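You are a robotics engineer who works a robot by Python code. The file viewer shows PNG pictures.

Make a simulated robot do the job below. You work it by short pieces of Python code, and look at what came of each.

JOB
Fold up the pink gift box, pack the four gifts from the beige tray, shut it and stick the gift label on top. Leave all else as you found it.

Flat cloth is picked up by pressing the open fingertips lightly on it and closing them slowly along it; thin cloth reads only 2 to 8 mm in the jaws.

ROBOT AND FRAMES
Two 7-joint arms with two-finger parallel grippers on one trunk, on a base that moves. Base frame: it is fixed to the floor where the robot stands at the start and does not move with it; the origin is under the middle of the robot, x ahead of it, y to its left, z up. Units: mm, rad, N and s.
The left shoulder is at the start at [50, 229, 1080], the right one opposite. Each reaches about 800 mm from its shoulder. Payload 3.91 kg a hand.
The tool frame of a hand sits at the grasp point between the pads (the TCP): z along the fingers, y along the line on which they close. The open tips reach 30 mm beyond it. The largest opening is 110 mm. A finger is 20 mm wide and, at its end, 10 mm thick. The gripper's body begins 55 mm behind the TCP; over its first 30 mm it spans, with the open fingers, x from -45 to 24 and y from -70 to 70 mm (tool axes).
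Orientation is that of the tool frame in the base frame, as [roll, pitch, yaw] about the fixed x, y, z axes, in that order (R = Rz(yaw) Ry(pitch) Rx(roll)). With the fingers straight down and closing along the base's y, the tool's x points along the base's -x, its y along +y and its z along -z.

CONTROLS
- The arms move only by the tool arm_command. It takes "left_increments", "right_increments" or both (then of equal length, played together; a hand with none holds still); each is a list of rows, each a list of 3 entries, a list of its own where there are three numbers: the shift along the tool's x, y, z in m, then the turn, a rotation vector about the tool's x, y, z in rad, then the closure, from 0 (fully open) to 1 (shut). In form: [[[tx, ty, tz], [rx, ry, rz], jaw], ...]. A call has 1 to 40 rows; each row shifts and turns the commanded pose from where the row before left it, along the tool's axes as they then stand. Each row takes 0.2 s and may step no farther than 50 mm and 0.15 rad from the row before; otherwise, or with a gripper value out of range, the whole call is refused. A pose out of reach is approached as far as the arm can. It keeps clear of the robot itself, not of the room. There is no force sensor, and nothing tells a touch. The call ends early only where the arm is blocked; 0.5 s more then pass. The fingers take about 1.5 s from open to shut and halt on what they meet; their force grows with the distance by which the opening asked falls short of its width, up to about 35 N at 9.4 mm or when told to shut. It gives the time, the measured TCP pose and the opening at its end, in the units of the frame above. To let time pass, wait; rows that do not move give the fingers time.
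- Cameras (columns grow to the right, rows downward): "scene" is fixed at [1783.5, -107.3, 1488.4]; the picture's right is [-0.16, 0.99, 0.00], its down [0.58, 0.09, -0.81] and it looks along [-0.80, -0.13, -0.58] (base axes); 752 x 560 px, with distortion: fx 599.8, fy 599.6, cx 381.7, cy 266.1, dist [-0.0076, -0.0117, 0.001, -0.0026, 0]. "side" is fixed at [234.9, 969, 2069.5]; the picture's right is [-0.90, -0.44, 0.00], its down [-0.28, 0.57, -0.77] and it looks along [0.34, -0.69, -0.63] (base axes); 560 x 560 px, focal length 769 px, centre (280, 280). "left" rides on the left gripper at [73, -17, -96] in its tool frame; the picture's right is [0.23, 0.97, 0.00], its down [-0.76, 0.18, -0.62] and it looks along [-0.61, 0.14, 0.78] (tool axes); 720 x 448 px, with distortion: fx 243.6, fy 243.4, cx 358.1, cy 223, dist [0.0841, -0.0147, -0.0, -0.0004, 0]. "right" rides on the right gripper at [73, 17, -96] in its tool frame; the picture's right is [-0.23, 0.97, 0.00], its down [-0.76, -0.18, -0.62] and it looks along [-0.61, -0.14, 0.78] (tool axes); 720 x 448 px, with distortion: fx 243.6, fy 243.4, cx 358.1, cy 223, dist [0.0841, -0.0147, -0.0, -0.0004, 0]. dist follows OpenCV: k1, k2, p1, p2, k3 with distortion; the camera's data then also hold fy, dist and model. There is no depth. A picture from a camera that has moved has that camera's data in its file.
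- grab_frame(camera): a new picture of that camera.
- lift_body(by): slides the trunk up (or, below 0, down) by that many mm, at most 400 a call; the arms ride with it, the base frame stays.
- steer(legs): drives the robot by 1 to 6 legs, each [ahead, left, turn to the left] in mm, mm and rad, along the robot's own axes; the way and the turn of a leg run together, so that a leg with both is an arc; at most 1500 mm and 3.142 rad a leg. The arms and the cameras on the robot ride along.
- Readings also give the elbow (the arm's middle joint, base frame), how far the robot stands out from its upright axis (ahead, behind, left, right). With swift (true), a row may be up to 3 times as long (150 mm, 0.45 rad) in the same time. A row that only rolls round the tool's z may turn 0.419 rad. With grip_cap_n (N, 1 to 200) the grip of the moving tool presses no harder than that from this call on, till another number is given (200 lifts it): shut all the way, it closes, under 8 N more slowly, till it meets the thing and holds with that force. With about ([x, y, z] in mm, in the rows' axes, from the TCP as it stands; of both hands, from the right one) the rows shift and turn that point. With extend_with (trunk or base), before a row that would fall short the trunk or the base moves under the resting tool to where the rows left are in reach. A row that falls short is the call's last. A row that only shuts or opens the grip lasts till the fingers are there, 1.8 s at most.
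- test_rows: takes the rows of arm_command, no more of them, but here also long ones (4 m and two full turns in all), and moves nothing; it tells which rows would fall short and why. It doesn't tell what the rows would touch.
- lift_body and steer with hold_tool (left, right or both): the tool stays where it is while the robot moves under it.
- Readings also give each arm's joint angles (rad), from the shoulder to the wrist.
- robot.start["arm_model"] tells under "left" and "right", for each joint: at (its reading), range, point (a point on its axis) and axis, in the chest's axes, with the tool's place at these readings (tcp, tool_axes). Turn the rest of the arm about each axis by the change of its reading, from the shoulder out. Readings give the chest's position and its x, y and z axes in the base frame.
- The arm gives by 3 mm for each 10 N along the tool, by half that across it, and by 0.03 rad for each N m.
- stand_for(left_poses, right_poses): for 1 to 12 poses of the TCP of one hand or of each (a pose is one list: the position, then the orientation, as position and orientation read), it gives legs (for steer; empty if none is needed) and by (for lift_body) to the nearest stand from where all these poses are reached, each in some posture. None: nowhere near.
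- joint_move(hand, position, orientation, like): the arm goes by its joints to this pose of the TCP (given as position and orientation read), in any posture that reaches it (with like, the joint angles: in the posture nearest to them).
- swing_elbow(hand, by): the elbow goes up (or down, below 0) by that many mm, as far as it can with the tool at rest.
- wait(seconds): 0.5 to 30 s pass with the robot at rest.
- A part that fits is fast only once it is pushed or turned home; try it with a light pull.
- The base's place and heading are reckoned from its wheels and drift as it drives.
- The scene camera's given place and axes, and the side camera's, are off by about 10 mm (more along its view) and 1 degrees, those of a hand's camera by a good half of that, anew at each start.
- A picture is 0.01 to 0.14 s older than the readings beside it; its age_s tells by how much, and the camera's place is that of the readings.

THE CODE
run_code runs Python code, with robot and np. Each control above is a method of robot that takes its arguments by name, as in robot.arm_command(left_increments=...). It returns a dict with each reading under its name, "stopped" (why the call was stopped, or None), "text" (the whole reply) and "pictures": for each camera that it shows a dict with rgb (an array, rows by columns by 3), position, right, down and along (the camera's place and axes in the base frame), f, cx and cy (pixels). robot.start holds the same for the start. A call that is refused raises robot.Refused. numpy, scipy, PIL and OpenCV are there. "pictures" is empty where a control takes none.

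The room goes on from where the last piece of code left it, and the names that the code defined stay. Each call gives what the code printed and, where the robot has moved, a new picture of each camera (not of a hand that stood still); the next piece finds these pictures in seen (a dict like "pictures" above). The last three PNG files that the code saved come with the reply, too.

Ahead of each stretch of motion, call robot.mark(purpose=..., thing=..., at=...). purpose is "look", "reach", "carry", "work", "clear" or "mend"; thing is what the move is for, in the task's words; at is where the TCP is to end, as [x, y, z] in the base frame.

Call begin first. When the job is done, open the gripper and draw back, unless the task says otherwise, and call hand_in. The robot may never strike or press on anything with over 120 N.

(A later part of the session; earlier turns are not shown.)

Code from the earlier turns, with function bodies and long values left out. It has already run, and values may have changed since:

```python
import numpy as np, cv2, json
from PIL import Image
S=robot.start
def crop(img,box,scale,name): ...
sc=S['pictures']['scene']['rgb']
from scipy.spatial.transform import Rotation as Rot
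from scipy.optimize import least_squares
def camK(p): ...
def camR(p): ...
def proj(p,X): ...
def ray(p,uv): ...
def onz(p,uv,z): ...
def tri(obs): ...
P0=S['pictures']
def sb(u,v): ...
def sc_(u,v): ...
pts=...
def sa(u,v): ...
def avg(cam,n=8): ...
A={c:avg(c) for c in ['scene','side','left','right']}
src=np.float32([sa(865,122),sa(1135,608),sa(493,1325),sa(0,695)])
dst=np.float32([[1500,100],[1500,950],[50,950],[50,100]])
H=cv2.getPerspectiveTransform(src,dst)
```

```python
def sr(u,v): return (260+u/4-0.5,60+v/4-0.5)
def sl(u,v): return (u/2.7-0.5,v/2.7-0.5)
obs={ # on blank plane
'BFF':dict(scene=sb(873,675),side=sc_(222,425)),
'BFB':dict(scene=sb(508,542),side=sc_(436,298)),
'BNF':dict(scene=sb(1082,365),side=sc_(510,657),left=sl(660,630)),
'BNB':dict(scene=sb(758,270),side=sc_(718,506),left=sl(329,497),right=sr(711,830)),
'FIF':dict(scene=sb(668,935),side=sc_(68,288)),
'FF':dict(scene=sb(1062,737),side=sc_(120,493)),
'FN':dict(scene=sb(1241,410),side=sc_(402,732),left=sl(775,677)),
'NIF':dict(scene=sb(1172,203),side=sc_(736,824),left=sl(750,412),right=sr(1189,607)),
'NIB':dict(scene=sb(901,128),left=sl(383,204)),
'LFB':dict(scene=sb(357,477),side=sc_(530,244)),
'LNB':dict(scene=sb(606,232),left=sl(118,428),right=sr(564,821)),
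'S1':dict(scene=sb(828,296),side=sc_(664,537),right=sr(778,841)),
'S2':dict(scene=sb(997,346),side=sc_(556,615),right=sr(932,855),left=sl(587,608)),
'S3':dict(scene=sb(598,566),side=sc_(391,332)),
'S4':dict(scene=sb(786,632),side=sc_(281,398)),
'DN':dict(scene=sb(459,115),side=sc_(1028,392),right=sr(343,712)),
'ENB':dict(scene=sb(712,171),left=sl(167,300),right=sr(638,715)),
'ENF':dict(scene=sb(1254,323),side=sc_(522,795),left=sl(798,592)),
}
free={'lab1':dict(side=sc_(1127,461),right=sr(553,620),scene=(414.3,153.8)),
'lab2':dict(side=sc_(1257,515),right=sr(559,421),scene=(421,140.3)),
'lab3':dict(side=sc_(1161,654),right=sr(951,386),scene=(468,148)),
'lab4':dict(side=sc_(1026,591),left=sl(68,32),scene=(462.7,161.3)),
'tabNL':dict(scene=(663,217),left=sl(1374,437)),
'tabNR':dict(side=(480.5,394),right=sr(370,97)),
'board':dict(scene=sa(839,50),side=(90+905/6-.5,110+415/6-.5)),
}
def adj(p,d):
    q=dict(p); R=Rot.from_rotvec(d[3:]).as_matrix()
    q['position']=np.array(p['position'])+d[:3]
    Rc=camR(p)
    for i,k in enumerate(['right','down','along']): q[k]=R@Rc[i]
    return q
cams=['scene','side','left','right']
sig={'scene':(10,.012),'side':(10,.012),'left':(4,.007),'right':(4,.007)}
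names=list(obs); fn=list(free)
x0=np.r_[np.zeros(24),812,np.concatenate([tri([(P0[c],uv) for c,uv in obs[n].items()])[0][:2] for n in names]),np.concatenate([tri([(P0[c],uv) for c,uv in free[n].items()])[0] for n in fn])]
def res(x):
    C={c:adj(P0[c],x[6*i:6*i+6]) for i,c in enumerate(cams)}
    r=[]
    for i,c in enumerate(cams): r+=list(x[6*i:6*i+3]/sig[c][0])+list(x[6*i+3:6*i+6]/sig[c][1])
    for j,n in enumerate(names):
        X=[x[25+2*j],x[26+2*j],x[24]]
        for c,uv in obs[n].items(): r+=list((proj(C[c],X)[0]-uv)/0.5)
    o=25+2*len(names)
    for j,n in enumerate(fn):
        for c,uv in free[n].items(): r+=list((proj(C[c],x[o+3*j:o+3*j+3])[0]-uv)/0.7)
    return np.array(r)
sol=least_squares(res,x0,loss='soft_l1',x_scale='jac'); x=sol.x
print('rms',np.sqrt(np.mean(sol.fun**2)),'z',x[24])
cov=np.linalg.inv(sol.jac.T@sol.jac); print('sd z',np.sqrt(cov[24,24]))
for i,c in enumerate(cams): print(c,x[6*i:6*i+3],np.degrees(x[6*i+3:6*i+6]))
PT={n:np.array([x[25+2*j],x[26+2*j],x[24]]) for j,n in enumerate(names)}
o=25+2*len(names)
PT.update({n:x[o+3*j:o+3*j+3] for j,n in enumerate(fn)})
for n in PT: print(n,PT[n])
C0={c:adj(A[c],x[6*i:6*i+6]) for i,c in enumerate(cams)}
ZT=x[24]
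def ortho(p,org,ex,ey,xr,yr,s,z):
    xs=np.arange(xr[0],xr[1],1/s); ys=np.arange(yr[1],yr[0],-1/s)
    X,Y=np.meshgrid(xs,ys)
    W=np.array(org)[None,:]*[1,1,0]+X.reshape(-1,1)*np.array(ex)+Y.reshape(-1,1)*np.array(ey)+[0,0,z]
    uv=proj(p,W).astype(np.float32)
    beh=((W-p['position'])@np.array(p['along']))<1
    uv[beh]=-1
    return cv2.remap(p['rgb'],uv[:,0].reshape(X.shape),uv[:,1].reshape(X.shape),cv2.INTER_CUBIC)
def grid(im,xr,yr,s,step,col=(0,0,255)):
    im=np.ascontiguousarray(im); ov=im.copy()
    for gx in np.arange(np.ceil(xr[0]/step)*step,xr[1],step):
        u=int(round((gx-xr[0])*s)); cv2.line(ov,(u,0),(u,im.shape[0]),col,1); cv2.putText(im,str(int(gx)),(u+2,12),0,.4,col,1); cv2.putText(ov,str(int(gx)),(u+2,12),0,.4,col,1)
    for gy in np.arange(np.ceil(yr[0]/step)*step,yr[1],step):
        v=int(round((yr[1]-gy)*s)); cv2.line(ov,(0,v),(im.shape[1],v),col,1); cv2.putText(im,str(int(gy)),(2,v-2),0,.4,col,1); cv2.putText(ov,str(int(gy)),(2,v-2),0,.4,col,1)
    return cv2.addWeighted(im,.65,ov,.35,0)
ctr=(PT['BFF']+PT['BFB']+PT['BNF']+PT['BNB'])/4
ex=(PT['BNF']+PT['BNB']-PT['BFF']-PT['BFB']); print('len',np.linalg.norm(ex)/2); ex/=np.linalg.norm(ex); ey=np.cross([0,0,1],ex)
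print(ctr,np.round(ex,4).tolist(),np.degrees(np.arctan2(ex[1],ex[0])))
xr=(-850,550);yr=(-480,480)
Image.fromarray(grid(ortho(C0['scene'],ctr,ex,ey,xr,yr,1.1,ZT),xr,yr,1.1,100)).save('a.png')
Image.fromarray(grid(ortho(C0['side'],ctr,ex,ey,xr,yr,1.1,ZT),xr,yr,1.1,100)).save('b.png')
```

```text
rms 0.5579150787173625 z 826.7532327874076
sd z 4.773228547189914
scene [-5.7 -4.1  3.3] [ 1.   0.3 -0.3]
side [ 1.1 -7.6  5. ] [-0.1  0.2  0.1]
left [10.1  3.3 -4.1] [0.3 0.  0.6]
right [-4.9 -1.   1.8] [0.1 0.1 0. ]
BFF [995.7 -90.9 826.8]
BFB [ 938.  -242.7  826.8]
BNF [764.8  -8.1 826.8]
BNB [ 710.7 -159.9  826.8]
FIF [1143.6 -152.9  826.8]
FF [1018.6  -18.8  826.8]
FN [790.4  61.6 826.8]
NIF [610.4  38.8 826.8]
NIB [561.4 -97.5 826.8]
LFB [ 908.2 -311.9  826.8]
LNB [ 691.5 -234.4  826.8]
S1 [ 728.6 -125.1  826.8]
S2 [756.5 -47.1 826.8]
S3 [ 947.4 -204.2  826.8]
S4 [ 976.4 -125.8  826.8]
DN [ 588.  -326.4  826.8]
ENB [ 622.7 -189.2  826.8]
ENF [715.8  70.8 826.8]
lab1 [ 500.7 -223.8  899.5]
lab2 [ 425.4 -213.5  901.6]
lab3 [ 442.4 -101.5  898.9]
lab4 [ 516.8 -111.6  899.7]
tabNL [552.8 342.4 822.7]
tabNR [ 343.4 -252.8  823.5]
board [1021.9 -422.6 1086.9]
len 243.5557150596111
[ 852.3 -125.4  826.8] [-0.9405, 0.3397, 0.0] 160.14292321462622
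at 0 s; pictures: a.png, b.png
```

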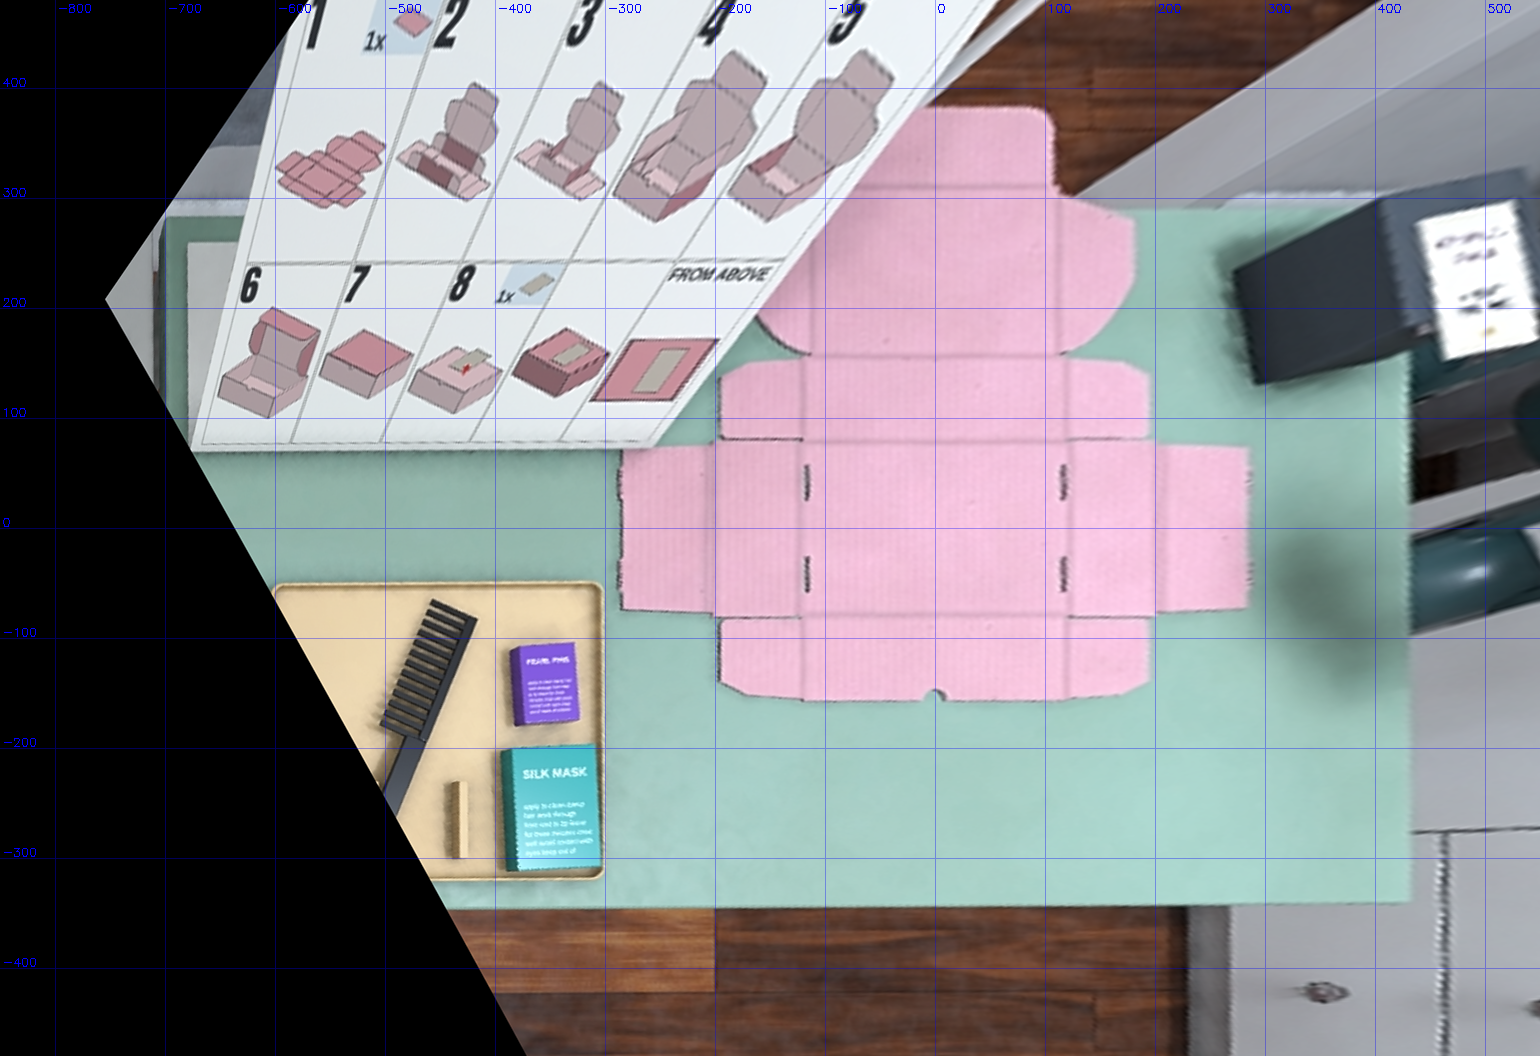

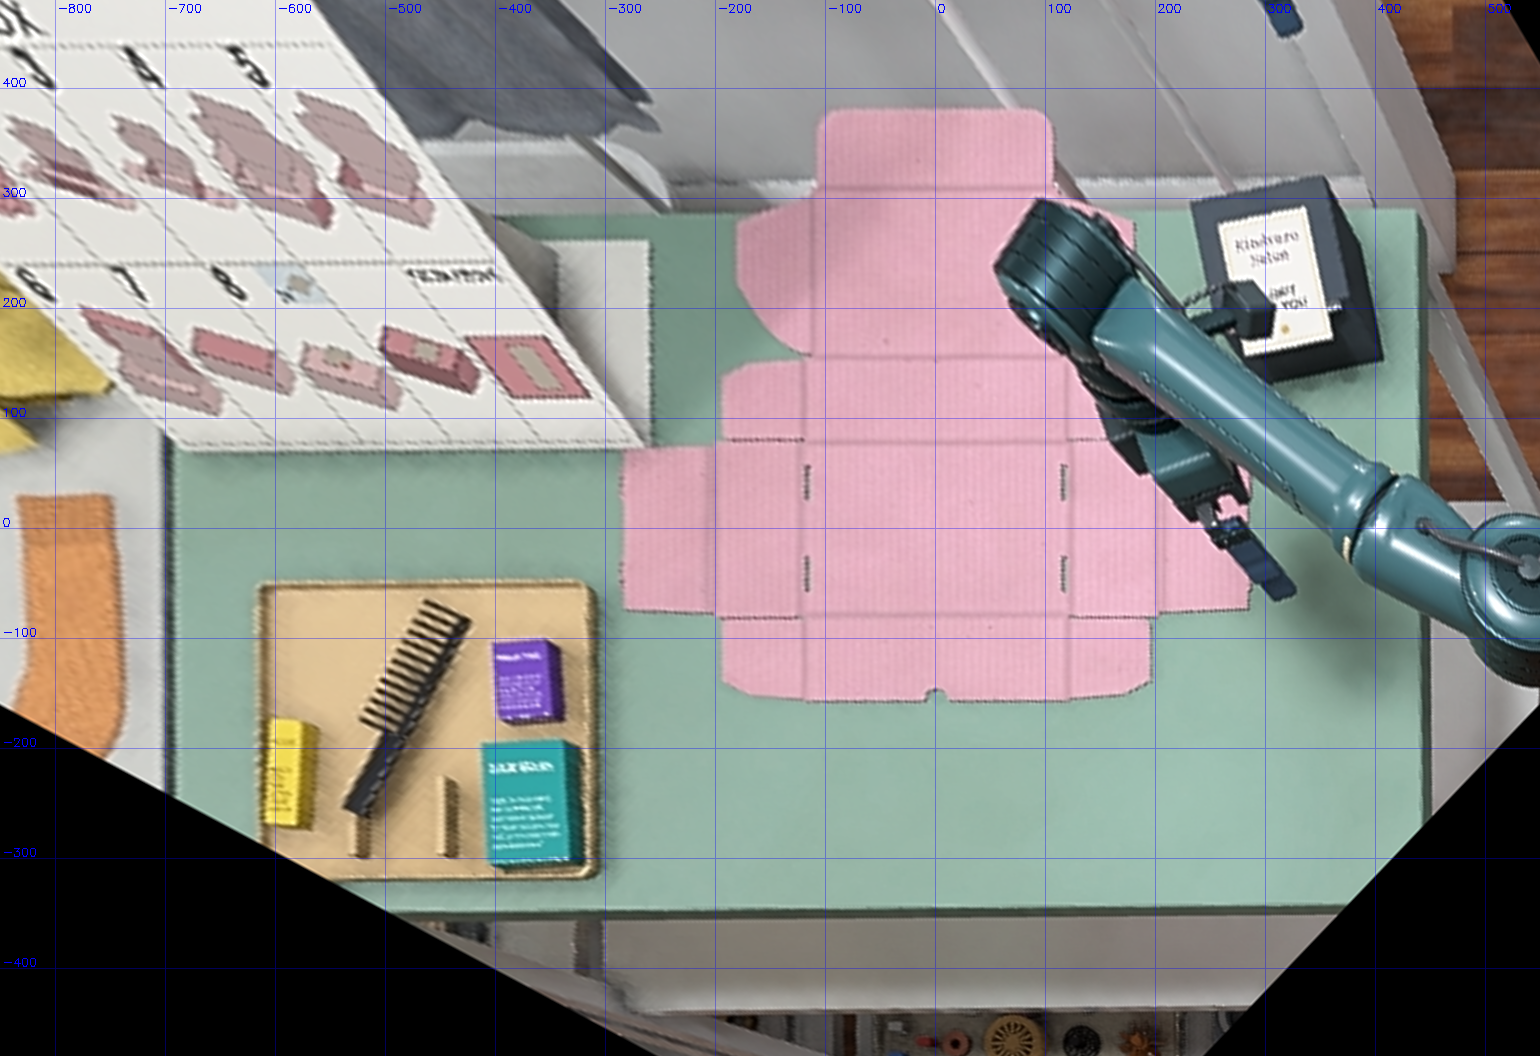

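```python
xr=(-900,1900);yr=(-900,1500)
ims=[grid(ortho(C0[c],[0,0,0],[1,0,0],[0,1,0],xr,yr,0.3,0),xr,yr,0.3,200) for c in ['scene','left']]
Image.fromarray(np.hstack(ims)).save('a.png')
crop(A['scene']['rgb'],(360,0,752,300),3.6,'b.png')
crop(A['left']['rgb'],(360,0,720,448),3,'c.png')
for uv in [(652,263),(700,274),(750,287)]: print(onz(C0['scene'],uv,0))
for uv in [(636,170),(560,243),(500,280),(440,300),(720,205)]: print(onz(C0['left'],uv,0))
```

```text
[-526.9  760.1    0. ]
[-478.3  950.7    0. ]
[-418.7 1137.6    0. ]
[ 708.2 1553.6    0. ]
[1200.6 1572.6    0. ]
[1606.3 1440.8    0. ]
[1938.7 1142.2    0. ]
[ 781.4 2129.4    0. ]
at 0 s; pictures: a.png, b.png, c.png
```

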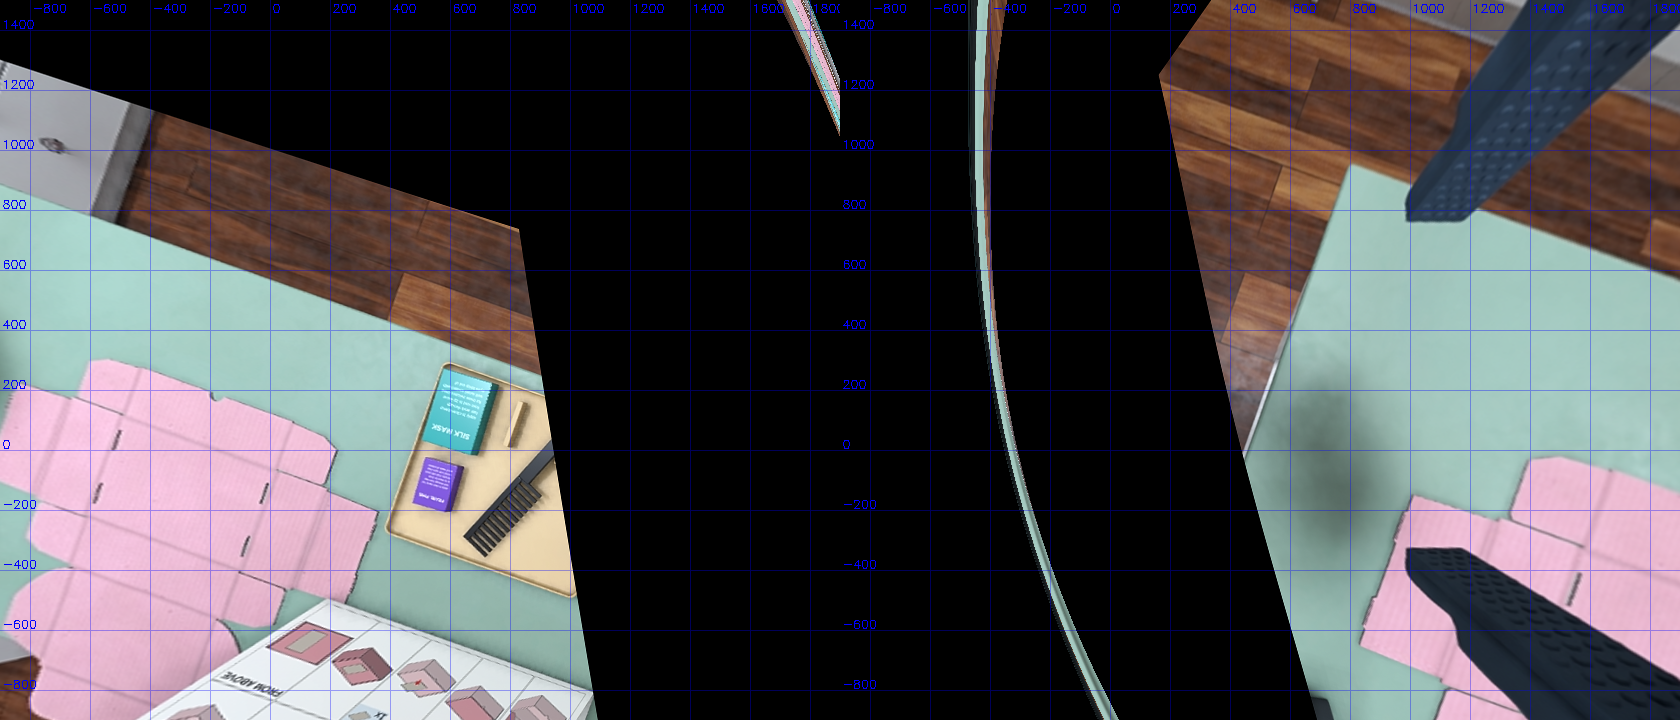

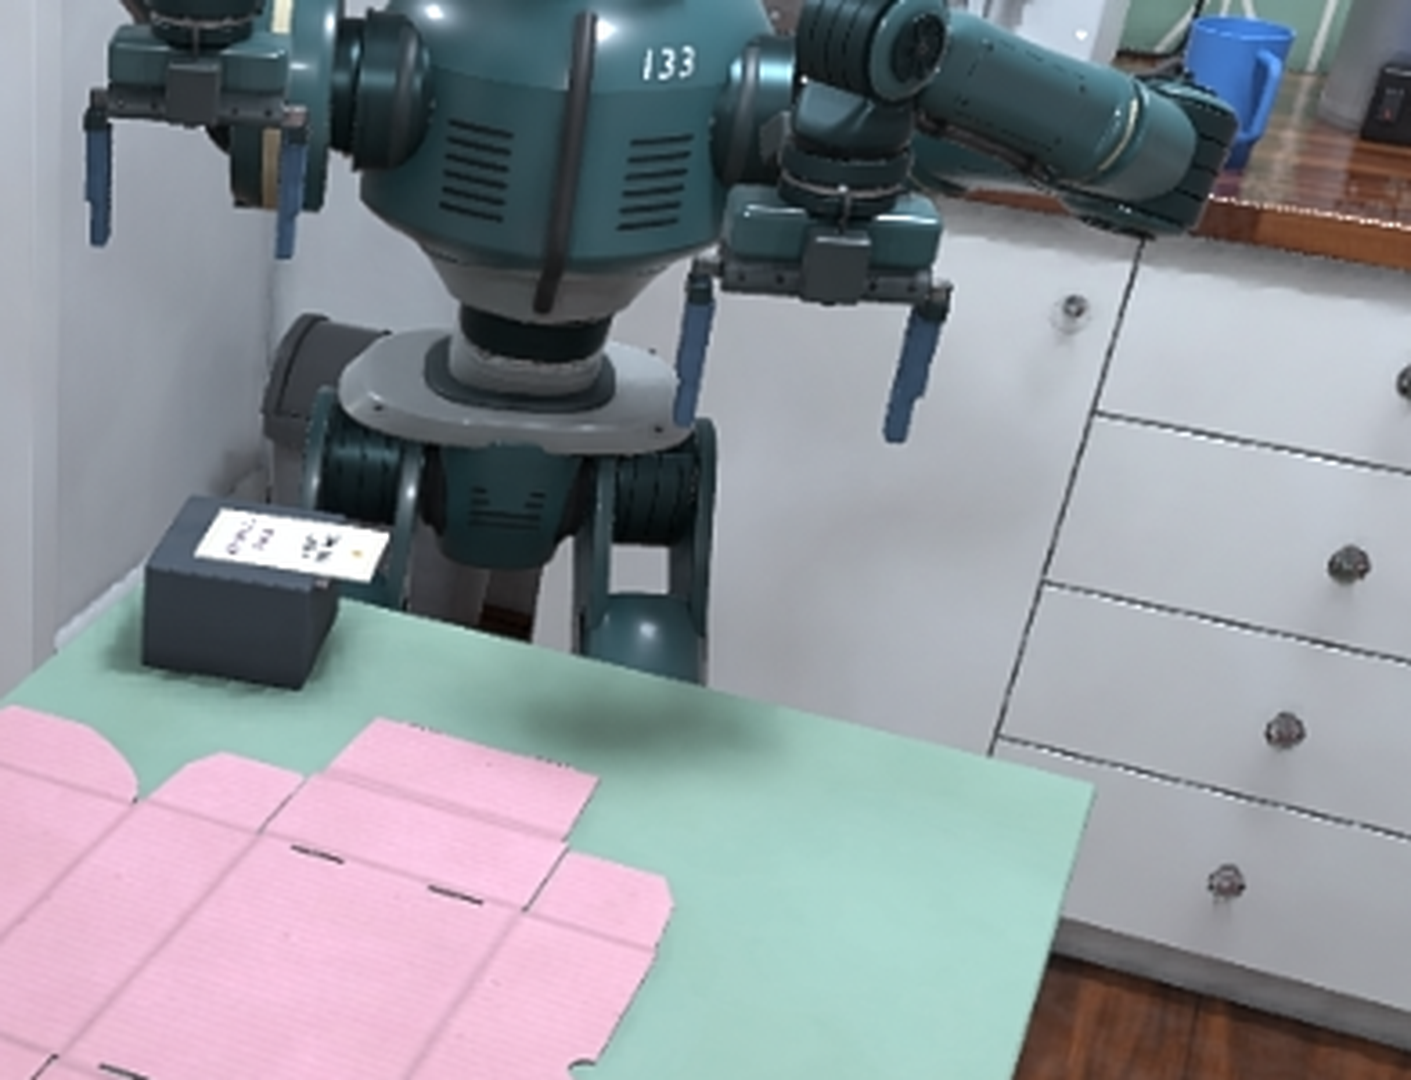

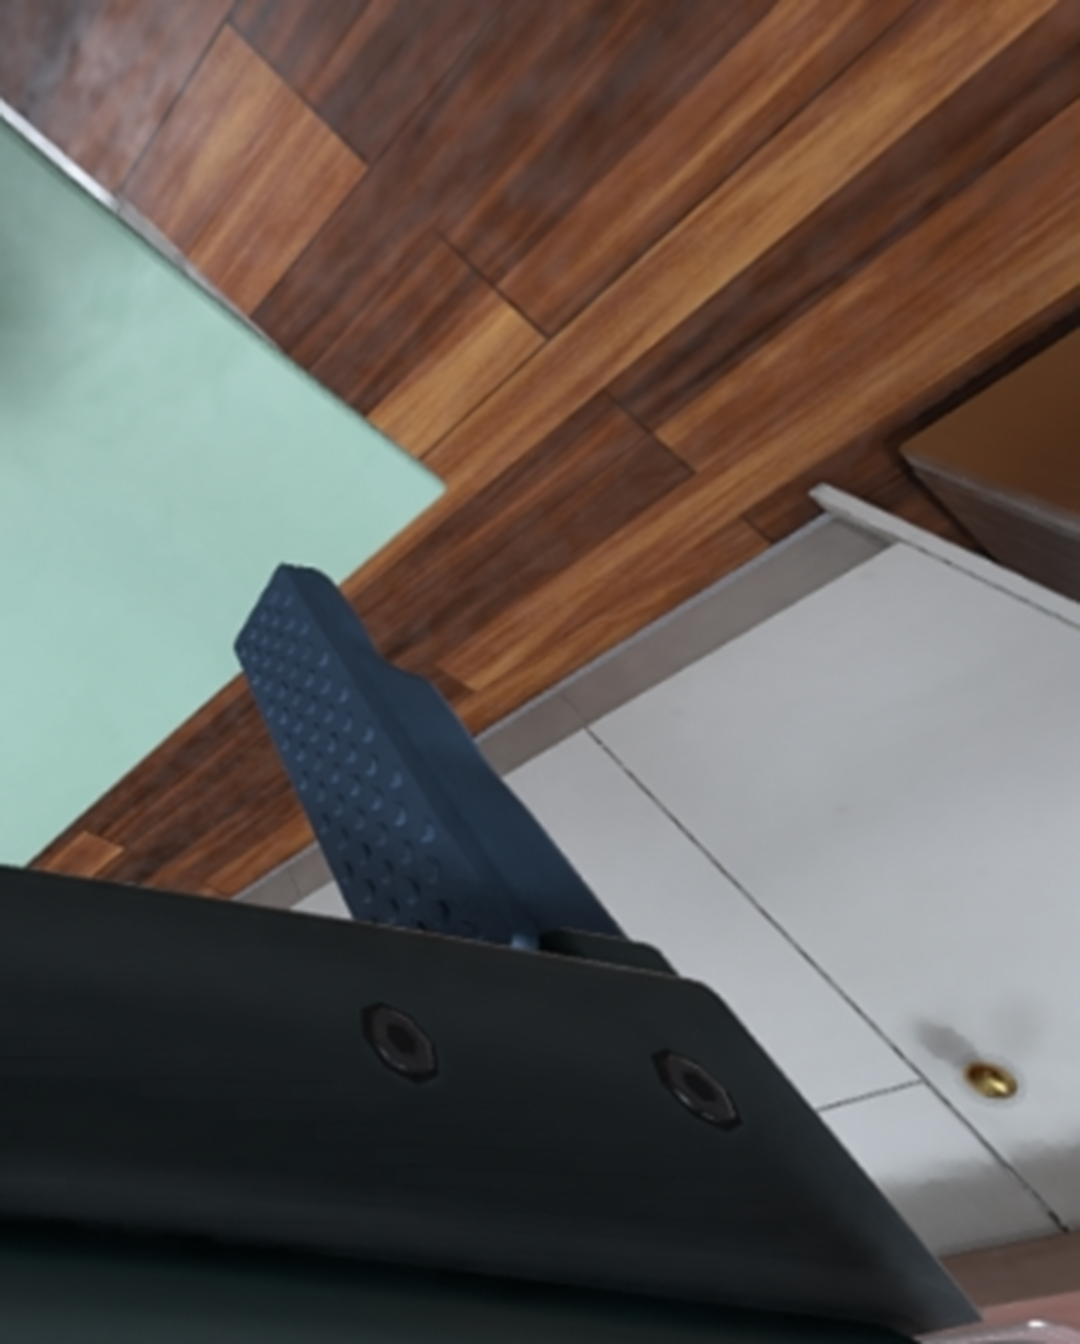

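```python
AM=S['arm_model']
for h in AM:
    p=np.array(AM[h]['point']); 
    print(h,'upper',np.linalg.norm(p[3]-p[1]),'fore',np.linalg.norm(p[5]-p[3]),'wrist-tcp',np.linalg.norm(p[5]-AM[h]['tcp']))
def fk(h,q,full=False):
    m=AM[h]; R=np.eye(3); t=np.zeros(3); pts=[];axs=[]
    for i in range(7):
        a=np.array(m['axis'][i]); a=a/np.linalg.norm(a); p=np.array(m['point'][i])
        pts.append(R@p+t); axs.append(R@a)
        Ri=Rot.from_rotvec(a*(q[i]-m['at'][i])).as_matrix()
        t=R@(p-Ri@p)+t; R=R@Ri
    P=R@np.array(m['tcp'])+t; Rt=R@np.array(m['tool_axes']).T
    return (P,Rt,np.array(pts),np.array(axs)) if full else (P,Rt)
for h in AM:
    best=0
    for e in np.linspace(.035,2.5,60):
        q=list(AM[h]['at']); q[3]=e; _,_,pts,_=fk(h,q,True); d=np.linalg.norm(pts[5]-pts[1]); best=max(best,d)
    print(h,'max wrist reach',best,'min',d)
def T2B(X,Y): return ctr[:2]+X*ex[:2]+Y*ey[:2]
th0=np.arctan2(ex[1],ex[0])
def twist(p0,h0,p1,h1):
    dth=(h1-h0+np.pi)%(2*np.pi)-np.pi; c,s=np.cos(h0),np.sin(h0)
    d=np.array([[c,s],[-s,c]])@(np.array(p1)-p0)
    if abs(dth)<1e-6: return [d[0],d[1],0.]
    V=np.array([[np.sin(dth),-(1-np.cos(dth))],[1-np.cos(dth),np.sin(dth)]])/dth
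    v=np.linalg.solve(V,d); return [float(v[0]),float(v[1]),float(dth)]
def arcpts(p0,h0,tw,n=10):
    out=[]
    for s in np.linspace(1e-6,1,n):
        a=tw[2]*s; V=np.array([[np.sin(a),-(1-np.cos(a))],[1-np.cos(a),np.sin(a)]])/a
        d=V@np.array(tw[:2])*s; c,sn=np.cos(h0),np.sin(h0)
        out.append((np.array(p0)+np.array([[c,-sn],[sn,c]])@d,h0+a))
    return out
p0=np.array([4.1,-3.0]);h0=-0.002
p1=T2B(760,-660);h1=th0+np.radians(150)
p2=T2B(30,-690);h2=th0+np.radians(90)
l1=twist(p0,h0,p1,h1); l2=twist(p1,h1,p2,h2); print(l1,l2,p1,p2)
for pp,hh in arcpts(p0,h0,l1)+arcpts(p1,h1,l2):
    d=pp-ctr[:2]; X,Y=d@ex[:2],d@ey[:2]
    print(round(X),round(Y),round(np.degrees(hh-th0)%360),'clear',round(np.hypot(max(X-432,0),max(-343-Y,0))))
print(proj(C0['scene'],[[*p1,0],[*p1,300]]))
```

```text
left upper 310.62120017796593 fore 300.6515092262136 wrist-tcp 190.00002631578766
right upper 310.6396787276217 fore 300.59283091916876 wrist-tcp 190.00002631578766
left max wrist reach 611.2604058885386 min 230.55842914300308
right max wrist reach 611.2204946140571 min 230.50444294772805
[4.723393691218909, 863.6344560813528, -0.8681701453244024] [355.020115723245, 677.7447312134385, -1.0471975511965974] [361.7 753.5] [1058.5  533.8]
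839 173 200 clear 407
867 81 194 clear 435
885 -13 189 clear 453
895 -108 183 clear 463
895 -204 178 clear 463
886 -300 172 clear 454
868 -394 167 clear 439
840 -486 161 clear 433
804 -575 156 clear 439
760 -660 150 clear 456
760 -660 150 clear 456
686 -701 143 clear 439
607 -734 137 clear 428
525 -757 130 clear 424
441 -770 123 clear 427
357 -773 117 clear 430
272 -767 110 clear 424
188 -751 103 clear 408
107 -725 97 clear 382
30 -690 90 clear 347
[[707.8 420.3]
 [742.  351.8]]
at 0 s; pictures: none, as the robot has not moved
```

```python
p1=T2B(840,-690);h1=th0+np.radians(155)
l1=twist(p0,h0,p1,h1)
print([round(np.hypot(max((pp-ctr[:2])@ex[:2]-432,0),max(-343-(pp-ctr[:2])@ey[:2],0))) for pp,hh in arcpts(p0,h0,l1)],p1,h1-2*np.pi)
c,s=np.cos(h1),np.sin(h1)
robot.mark(purpose="reach",thing="pink gift box",at=[float(p1[0]+c*520-s*125),float(p1[1]+s*520+c*125),1048.])
r=robot.steer(legs=[l1]); print(r['text'])
```

```text
[407, 441, 466, 483, 492, 492, 488, 493, 509, 536] [296.6 808.9] -0.7829036827246867
time: 8.3
left_position: [756.6, 541.2, 1046.6]
left_orientation: [3.141, 0.0, 2.378]
left_grip_width: 110.1
left_joint angles: [1.752, 0.414, -1.342, 1.302, -1.484, 1.904, -2.22]
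left_elbow: [770.2, 823.7, 1139.3]
right_position: [387.1, 381.2, 1080.1]
right_orientation: [3.141, 0.001, 2.378]
right_grip_width: 109.9
right_joint angles: [-0.309, 2.358, 0.639, 1.976, -0.812, 1.449, -2.405]
right_elbow: [85.1, 403.8, 1293.8]
trunk travel left (down, up): [-300.0, 203.0]
robot x, y, heading: [296.3, 816.4, -0.765]
stands out: [571.0, 295.0, 405.0, 514.0]
chest position: [293.3, 813.5, 1080.4]
chest axes: [[0.7223, -0.6916, -0.0001], [0.6916, 0.7223, 0.0003], [-0.0001, -0.0003, 1.0]]
cut short: leg 1
at 8 s; pictures: scene, right, left, side
```

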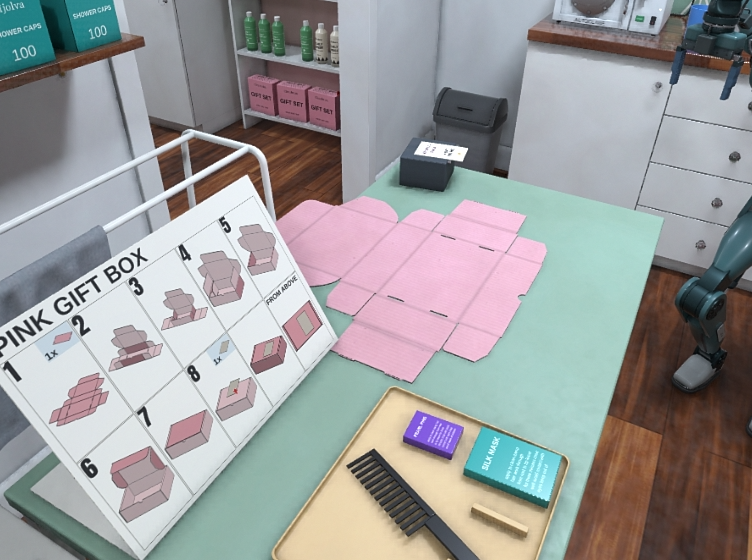

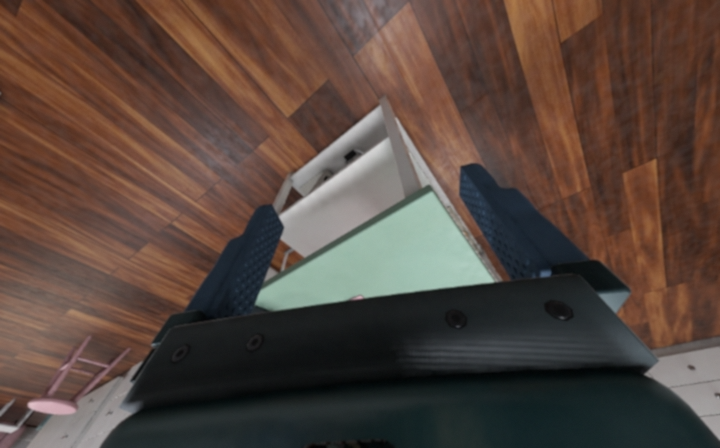

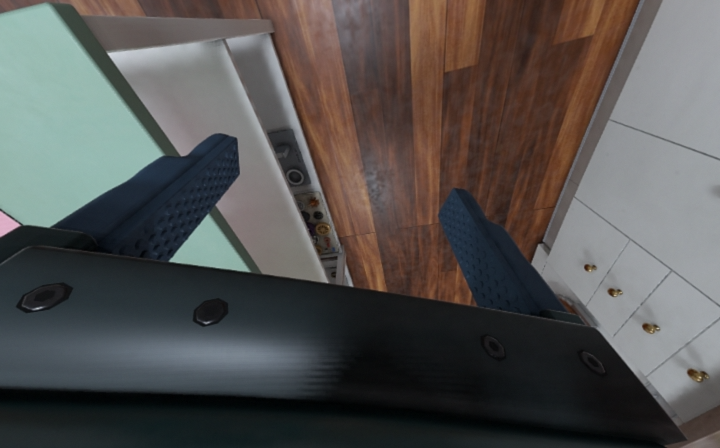

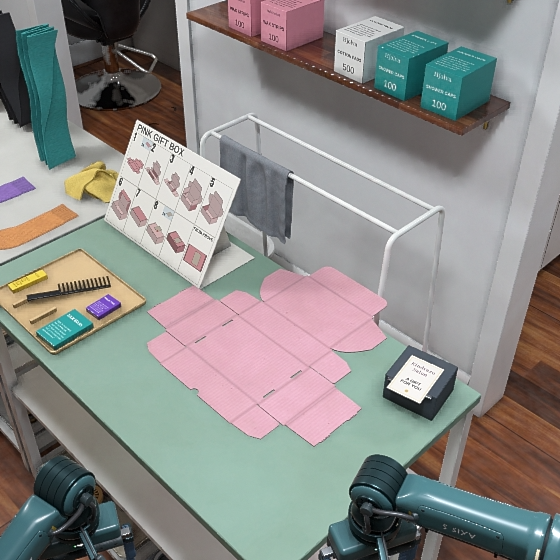

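```python
print(r['stopped'])
D0={c:x[6*i:6*i+6].copy() for i,c in enumerate(cams)}
A1={c:adj(avg(c,4),D0[c]) for c in ['scene','side']}
crop(A1['scene']['rgb'],(620,160,752,450),4.5,'a.png')
rp=np.array(r['robot x, y, heading']); fw=np.array([np.cos(rp[2]),np.sin(rp[2])]); lf=np.array([-fw[1],fw[0]])
def rel(P): d=P[:2]-rp[:2]; return round(d@fw),round(d@lf),round(P[2])
for n,uv in [('toe',(672,386)),('toe2',(690,393)),('heel',(718,362))]: print(n,rel(onz(A1['scene'],uv,0)))
for z in (250,300,350,400,450): print('knee',rel(onz(A1['scene'],(677,300),z)))
def B2T(P): d=np.array(P)[:2]-ctr[:2]; return np.array([d@ex[:2],d@ey[:2],P[2]])
# shelf edge
for z in (400,450,500,550,600): print(z,B2T(onz(A1['side'],(100,487),z)),B2T(onz(seen['left'],(228,55),z)),B2T(onz(seen['right'],(390,138),z)))
print(B2T(onz(seen['left'],(55,5),823)),B2T(onz(seen['right'],(431,189),823)),B2T(onz(seen['right'],(385,97),0)))
```

```text
None
toe (48, -153, 0)
toe2 (27, -98, 0)
heel (-194, -117, 0)
knee (-48, -274, 250)
knee (22, -248, 300)
knee (93, -223, 350)
knee (164, -198, 400)
knee (235, -172, 450)
400 [-231.4 -313.9  400. ] [ 381.4 -285.7  400. ] [ 390.2 -277.2  400. ]
450 [-196.2 -328.8  450. ] [ 382.  -307.4  450. ] [ 408.2 -282.7  450. ]
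500 [-160.9 -343.7  500. ] [ 382.5 -329.2  500. ] [ 426.2 -288.3  500. ]
550 [-125.7 -358.6  550. ] [ 383.1 -350.9  550. ] [ 444.1 -293.8  550. ]
600 [ -90.4 -373.5  600. ] [ 383.6 -372.6  600. ] [ 462.1 -299.3  600. ]
[ 443.9 -335.   823. ] [ 430.2 -332.8  823. ] [ 406.8 -308.     0. ]
at 8 s; pictures: a.png
```

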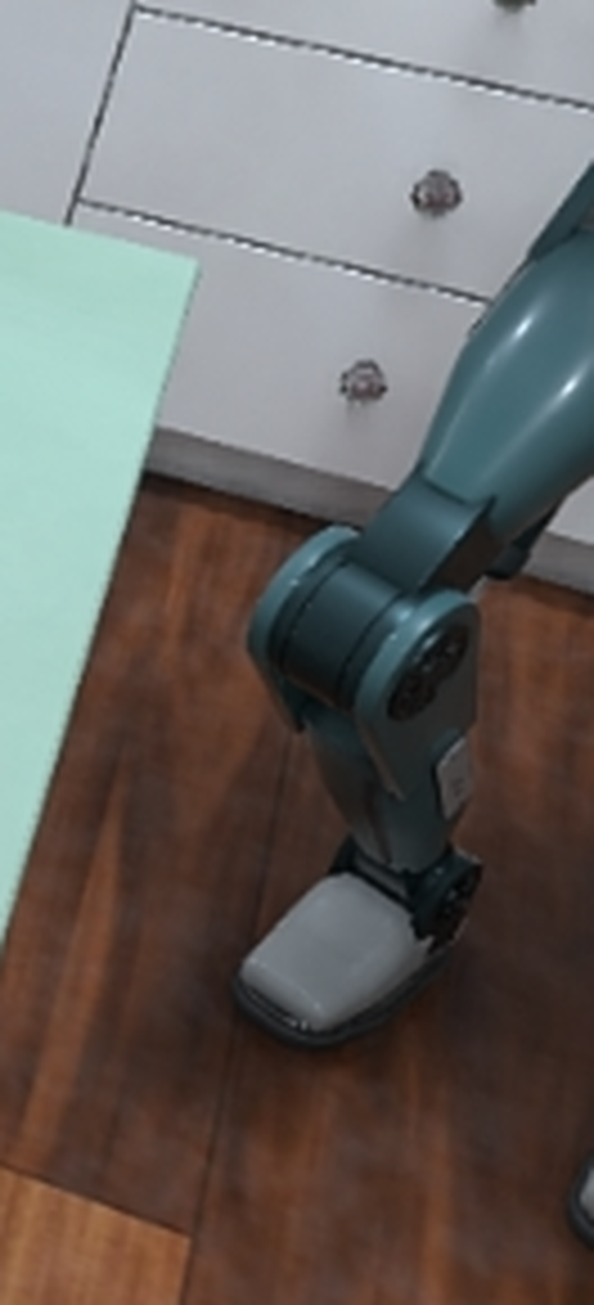

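```python
p2=T2B(55,-640);h2=th0+np.radians(90)
l2=twist(rp[:2],rp[2],p2,h2); print(l2,p2,h2-2*np.pi)
print([round(np.hypot(max((pp-ctr[:2])@ex[:2]-432,0),max(-343-(pp-ctr[:2])@ey[:2],0))) for pp,hh in arcpts(rp[:2],rp[2],l2)])
q=T2B(-67,-117)
robot.mark(purpose="reach",thing="pink gift box",at=[float(q[0]),float(q[1]),1048.])
r=robot.steer(legs=[l2]); print(r['text'])
```

```text
[504.4371519465106, 665.8832773933992, -1.1523676965210008] [1018.   495.2] -1.9173676965210005
[542, 512, 485, 463, 447, 437, 419, 389, 348, 297]
time: 14.6
left_position: [948.5, -40.0, 1047.2]
left_orientation: [-3.141, -0.001, 1.232]
left_grip_width: 110.1
left_joint angles: [1.752, 0.414, -1.342, 1.302, -1.484, 1.904, -2.22]
left_elbow: [1212.3, 64.4, 1136.6]
right_position: [650.8, 231.4, 1078.8]
right_orientation: [3.141, 0.001, 1.231]
right_grip_width: 109.9
right_joint angles: [-0.309, 2.358, 0.639, 1.976, -0.812, 1.449, -2.405]
right_elbow: [549.2, 514.3, 1291.4]
trunk travel left (down, up): [-300.0, 203.0]
robot x, y, heading: [1008.5, 491.1, -1.91]
stands out: [570.0, 295.0, 405.0, 514.0]
chest position: [1007.5, 493.3, 1080.4]
chest axes: [[-0.3329, -0.943, 0.0002], [0.943, -0.3329, 0.0002], [-0.0002, 0.0002, 1.0]]
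cut short: leg 1
at 15 s; pictures: scene, right, left, side
```

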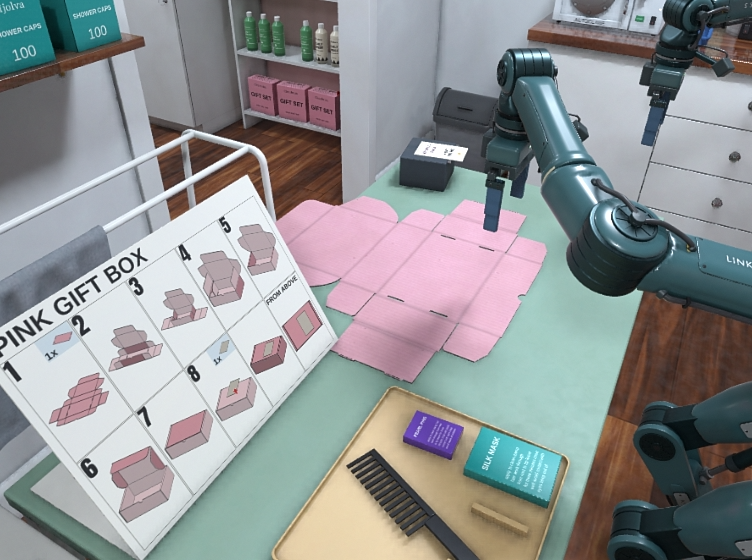

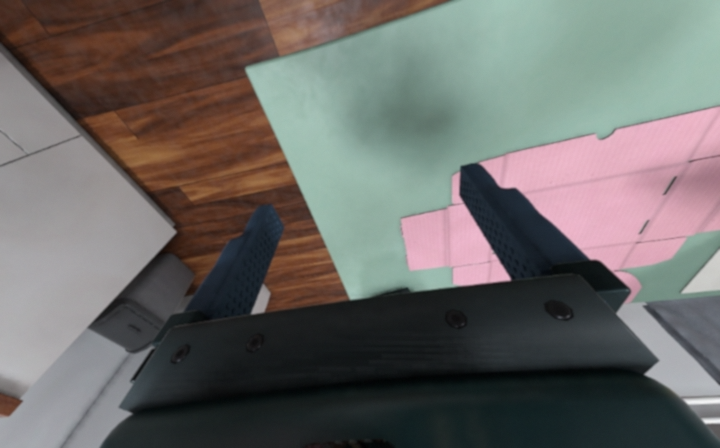

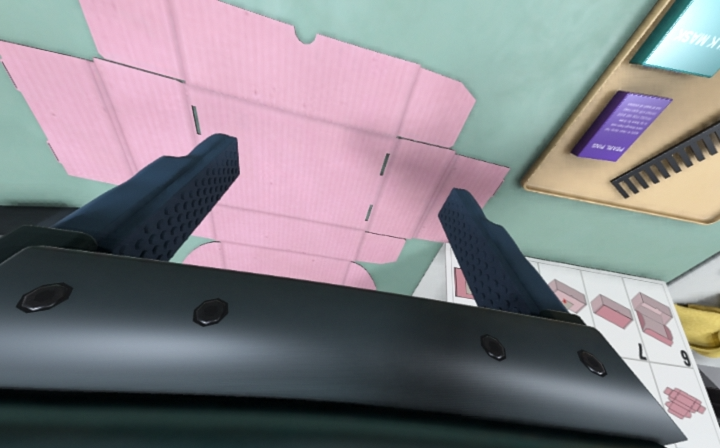

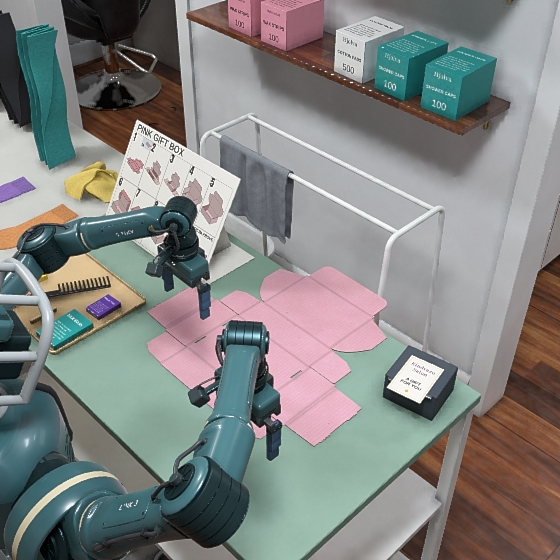

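```python
ST=r
Z0=823.
RW=np.array([ex,ey,[0,0,1.]]); OW=np.array([ctr[0],ctr[1],Z0])   # W = RW@(B-OW)
def b2w(P): return (np.array(P,float)-OW)@RW.T
def w2b(P): return np.array(P,float)@RW+OW
def poseW(st,h): return b2w(st[h+'_position']), RW@Rot.from_euler('xyz',st[h+'_orientation']).as_matrix()
def camW(p):
    q=dict(p); q['position']=b2w(p['position']); R=camR(p)@RW.T
    q['right'],q['down'],q['along']=R; return q
def snap(n=4,cs=('scene','side','left','right')): return {c:camW(avg(c,n)) for c in cs}
F2=snap(6)
for h in('left','right'):
    P,R=poseW(ST,h); print(h,P,R.round(3).tolist(), 'cam in tool',R.T@(F2[h]['position']-P),(camR(F2[h])@R).round(4).tolist())
crop(F2['scene']['rgb'],(460,0,752,250),5,'a.png')
crop(F2['side']['rgb'],(140,230,320,480),5,'b.png')
crop(F2['left']['rgb'],(0,0,540,300),2.8,'c.png')
```

```text
left [ -61.5 -113.   224.2] [[0.008, -1.0, 0.001], [-1.0, -0.008, -0.001], [0.001, -0.001, -1.0]] cam in tool [ 72.9 -16.4 -95.5] [[0.226, 0.9741, -0.0001], [-0.7613, 0.1766, -0.6238], [-0.6077, 0.1411, 0.7816]]
right [ 310.7 -267.1  255.8] [[0.007, -1.0, -0.001], [-1.0, -0.007, 0.001], [-0.001, 0.001, -1.0]] cam in tool [ 73.3  17.5 -97. ] [[-0.2277, 0.9737, -0.0001], [-0.7634, -0.1786, -0.6208], [-0.6045, -0.1413, 0.784]]
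at 15 s; pictures: a.png, b.png, c.png
```

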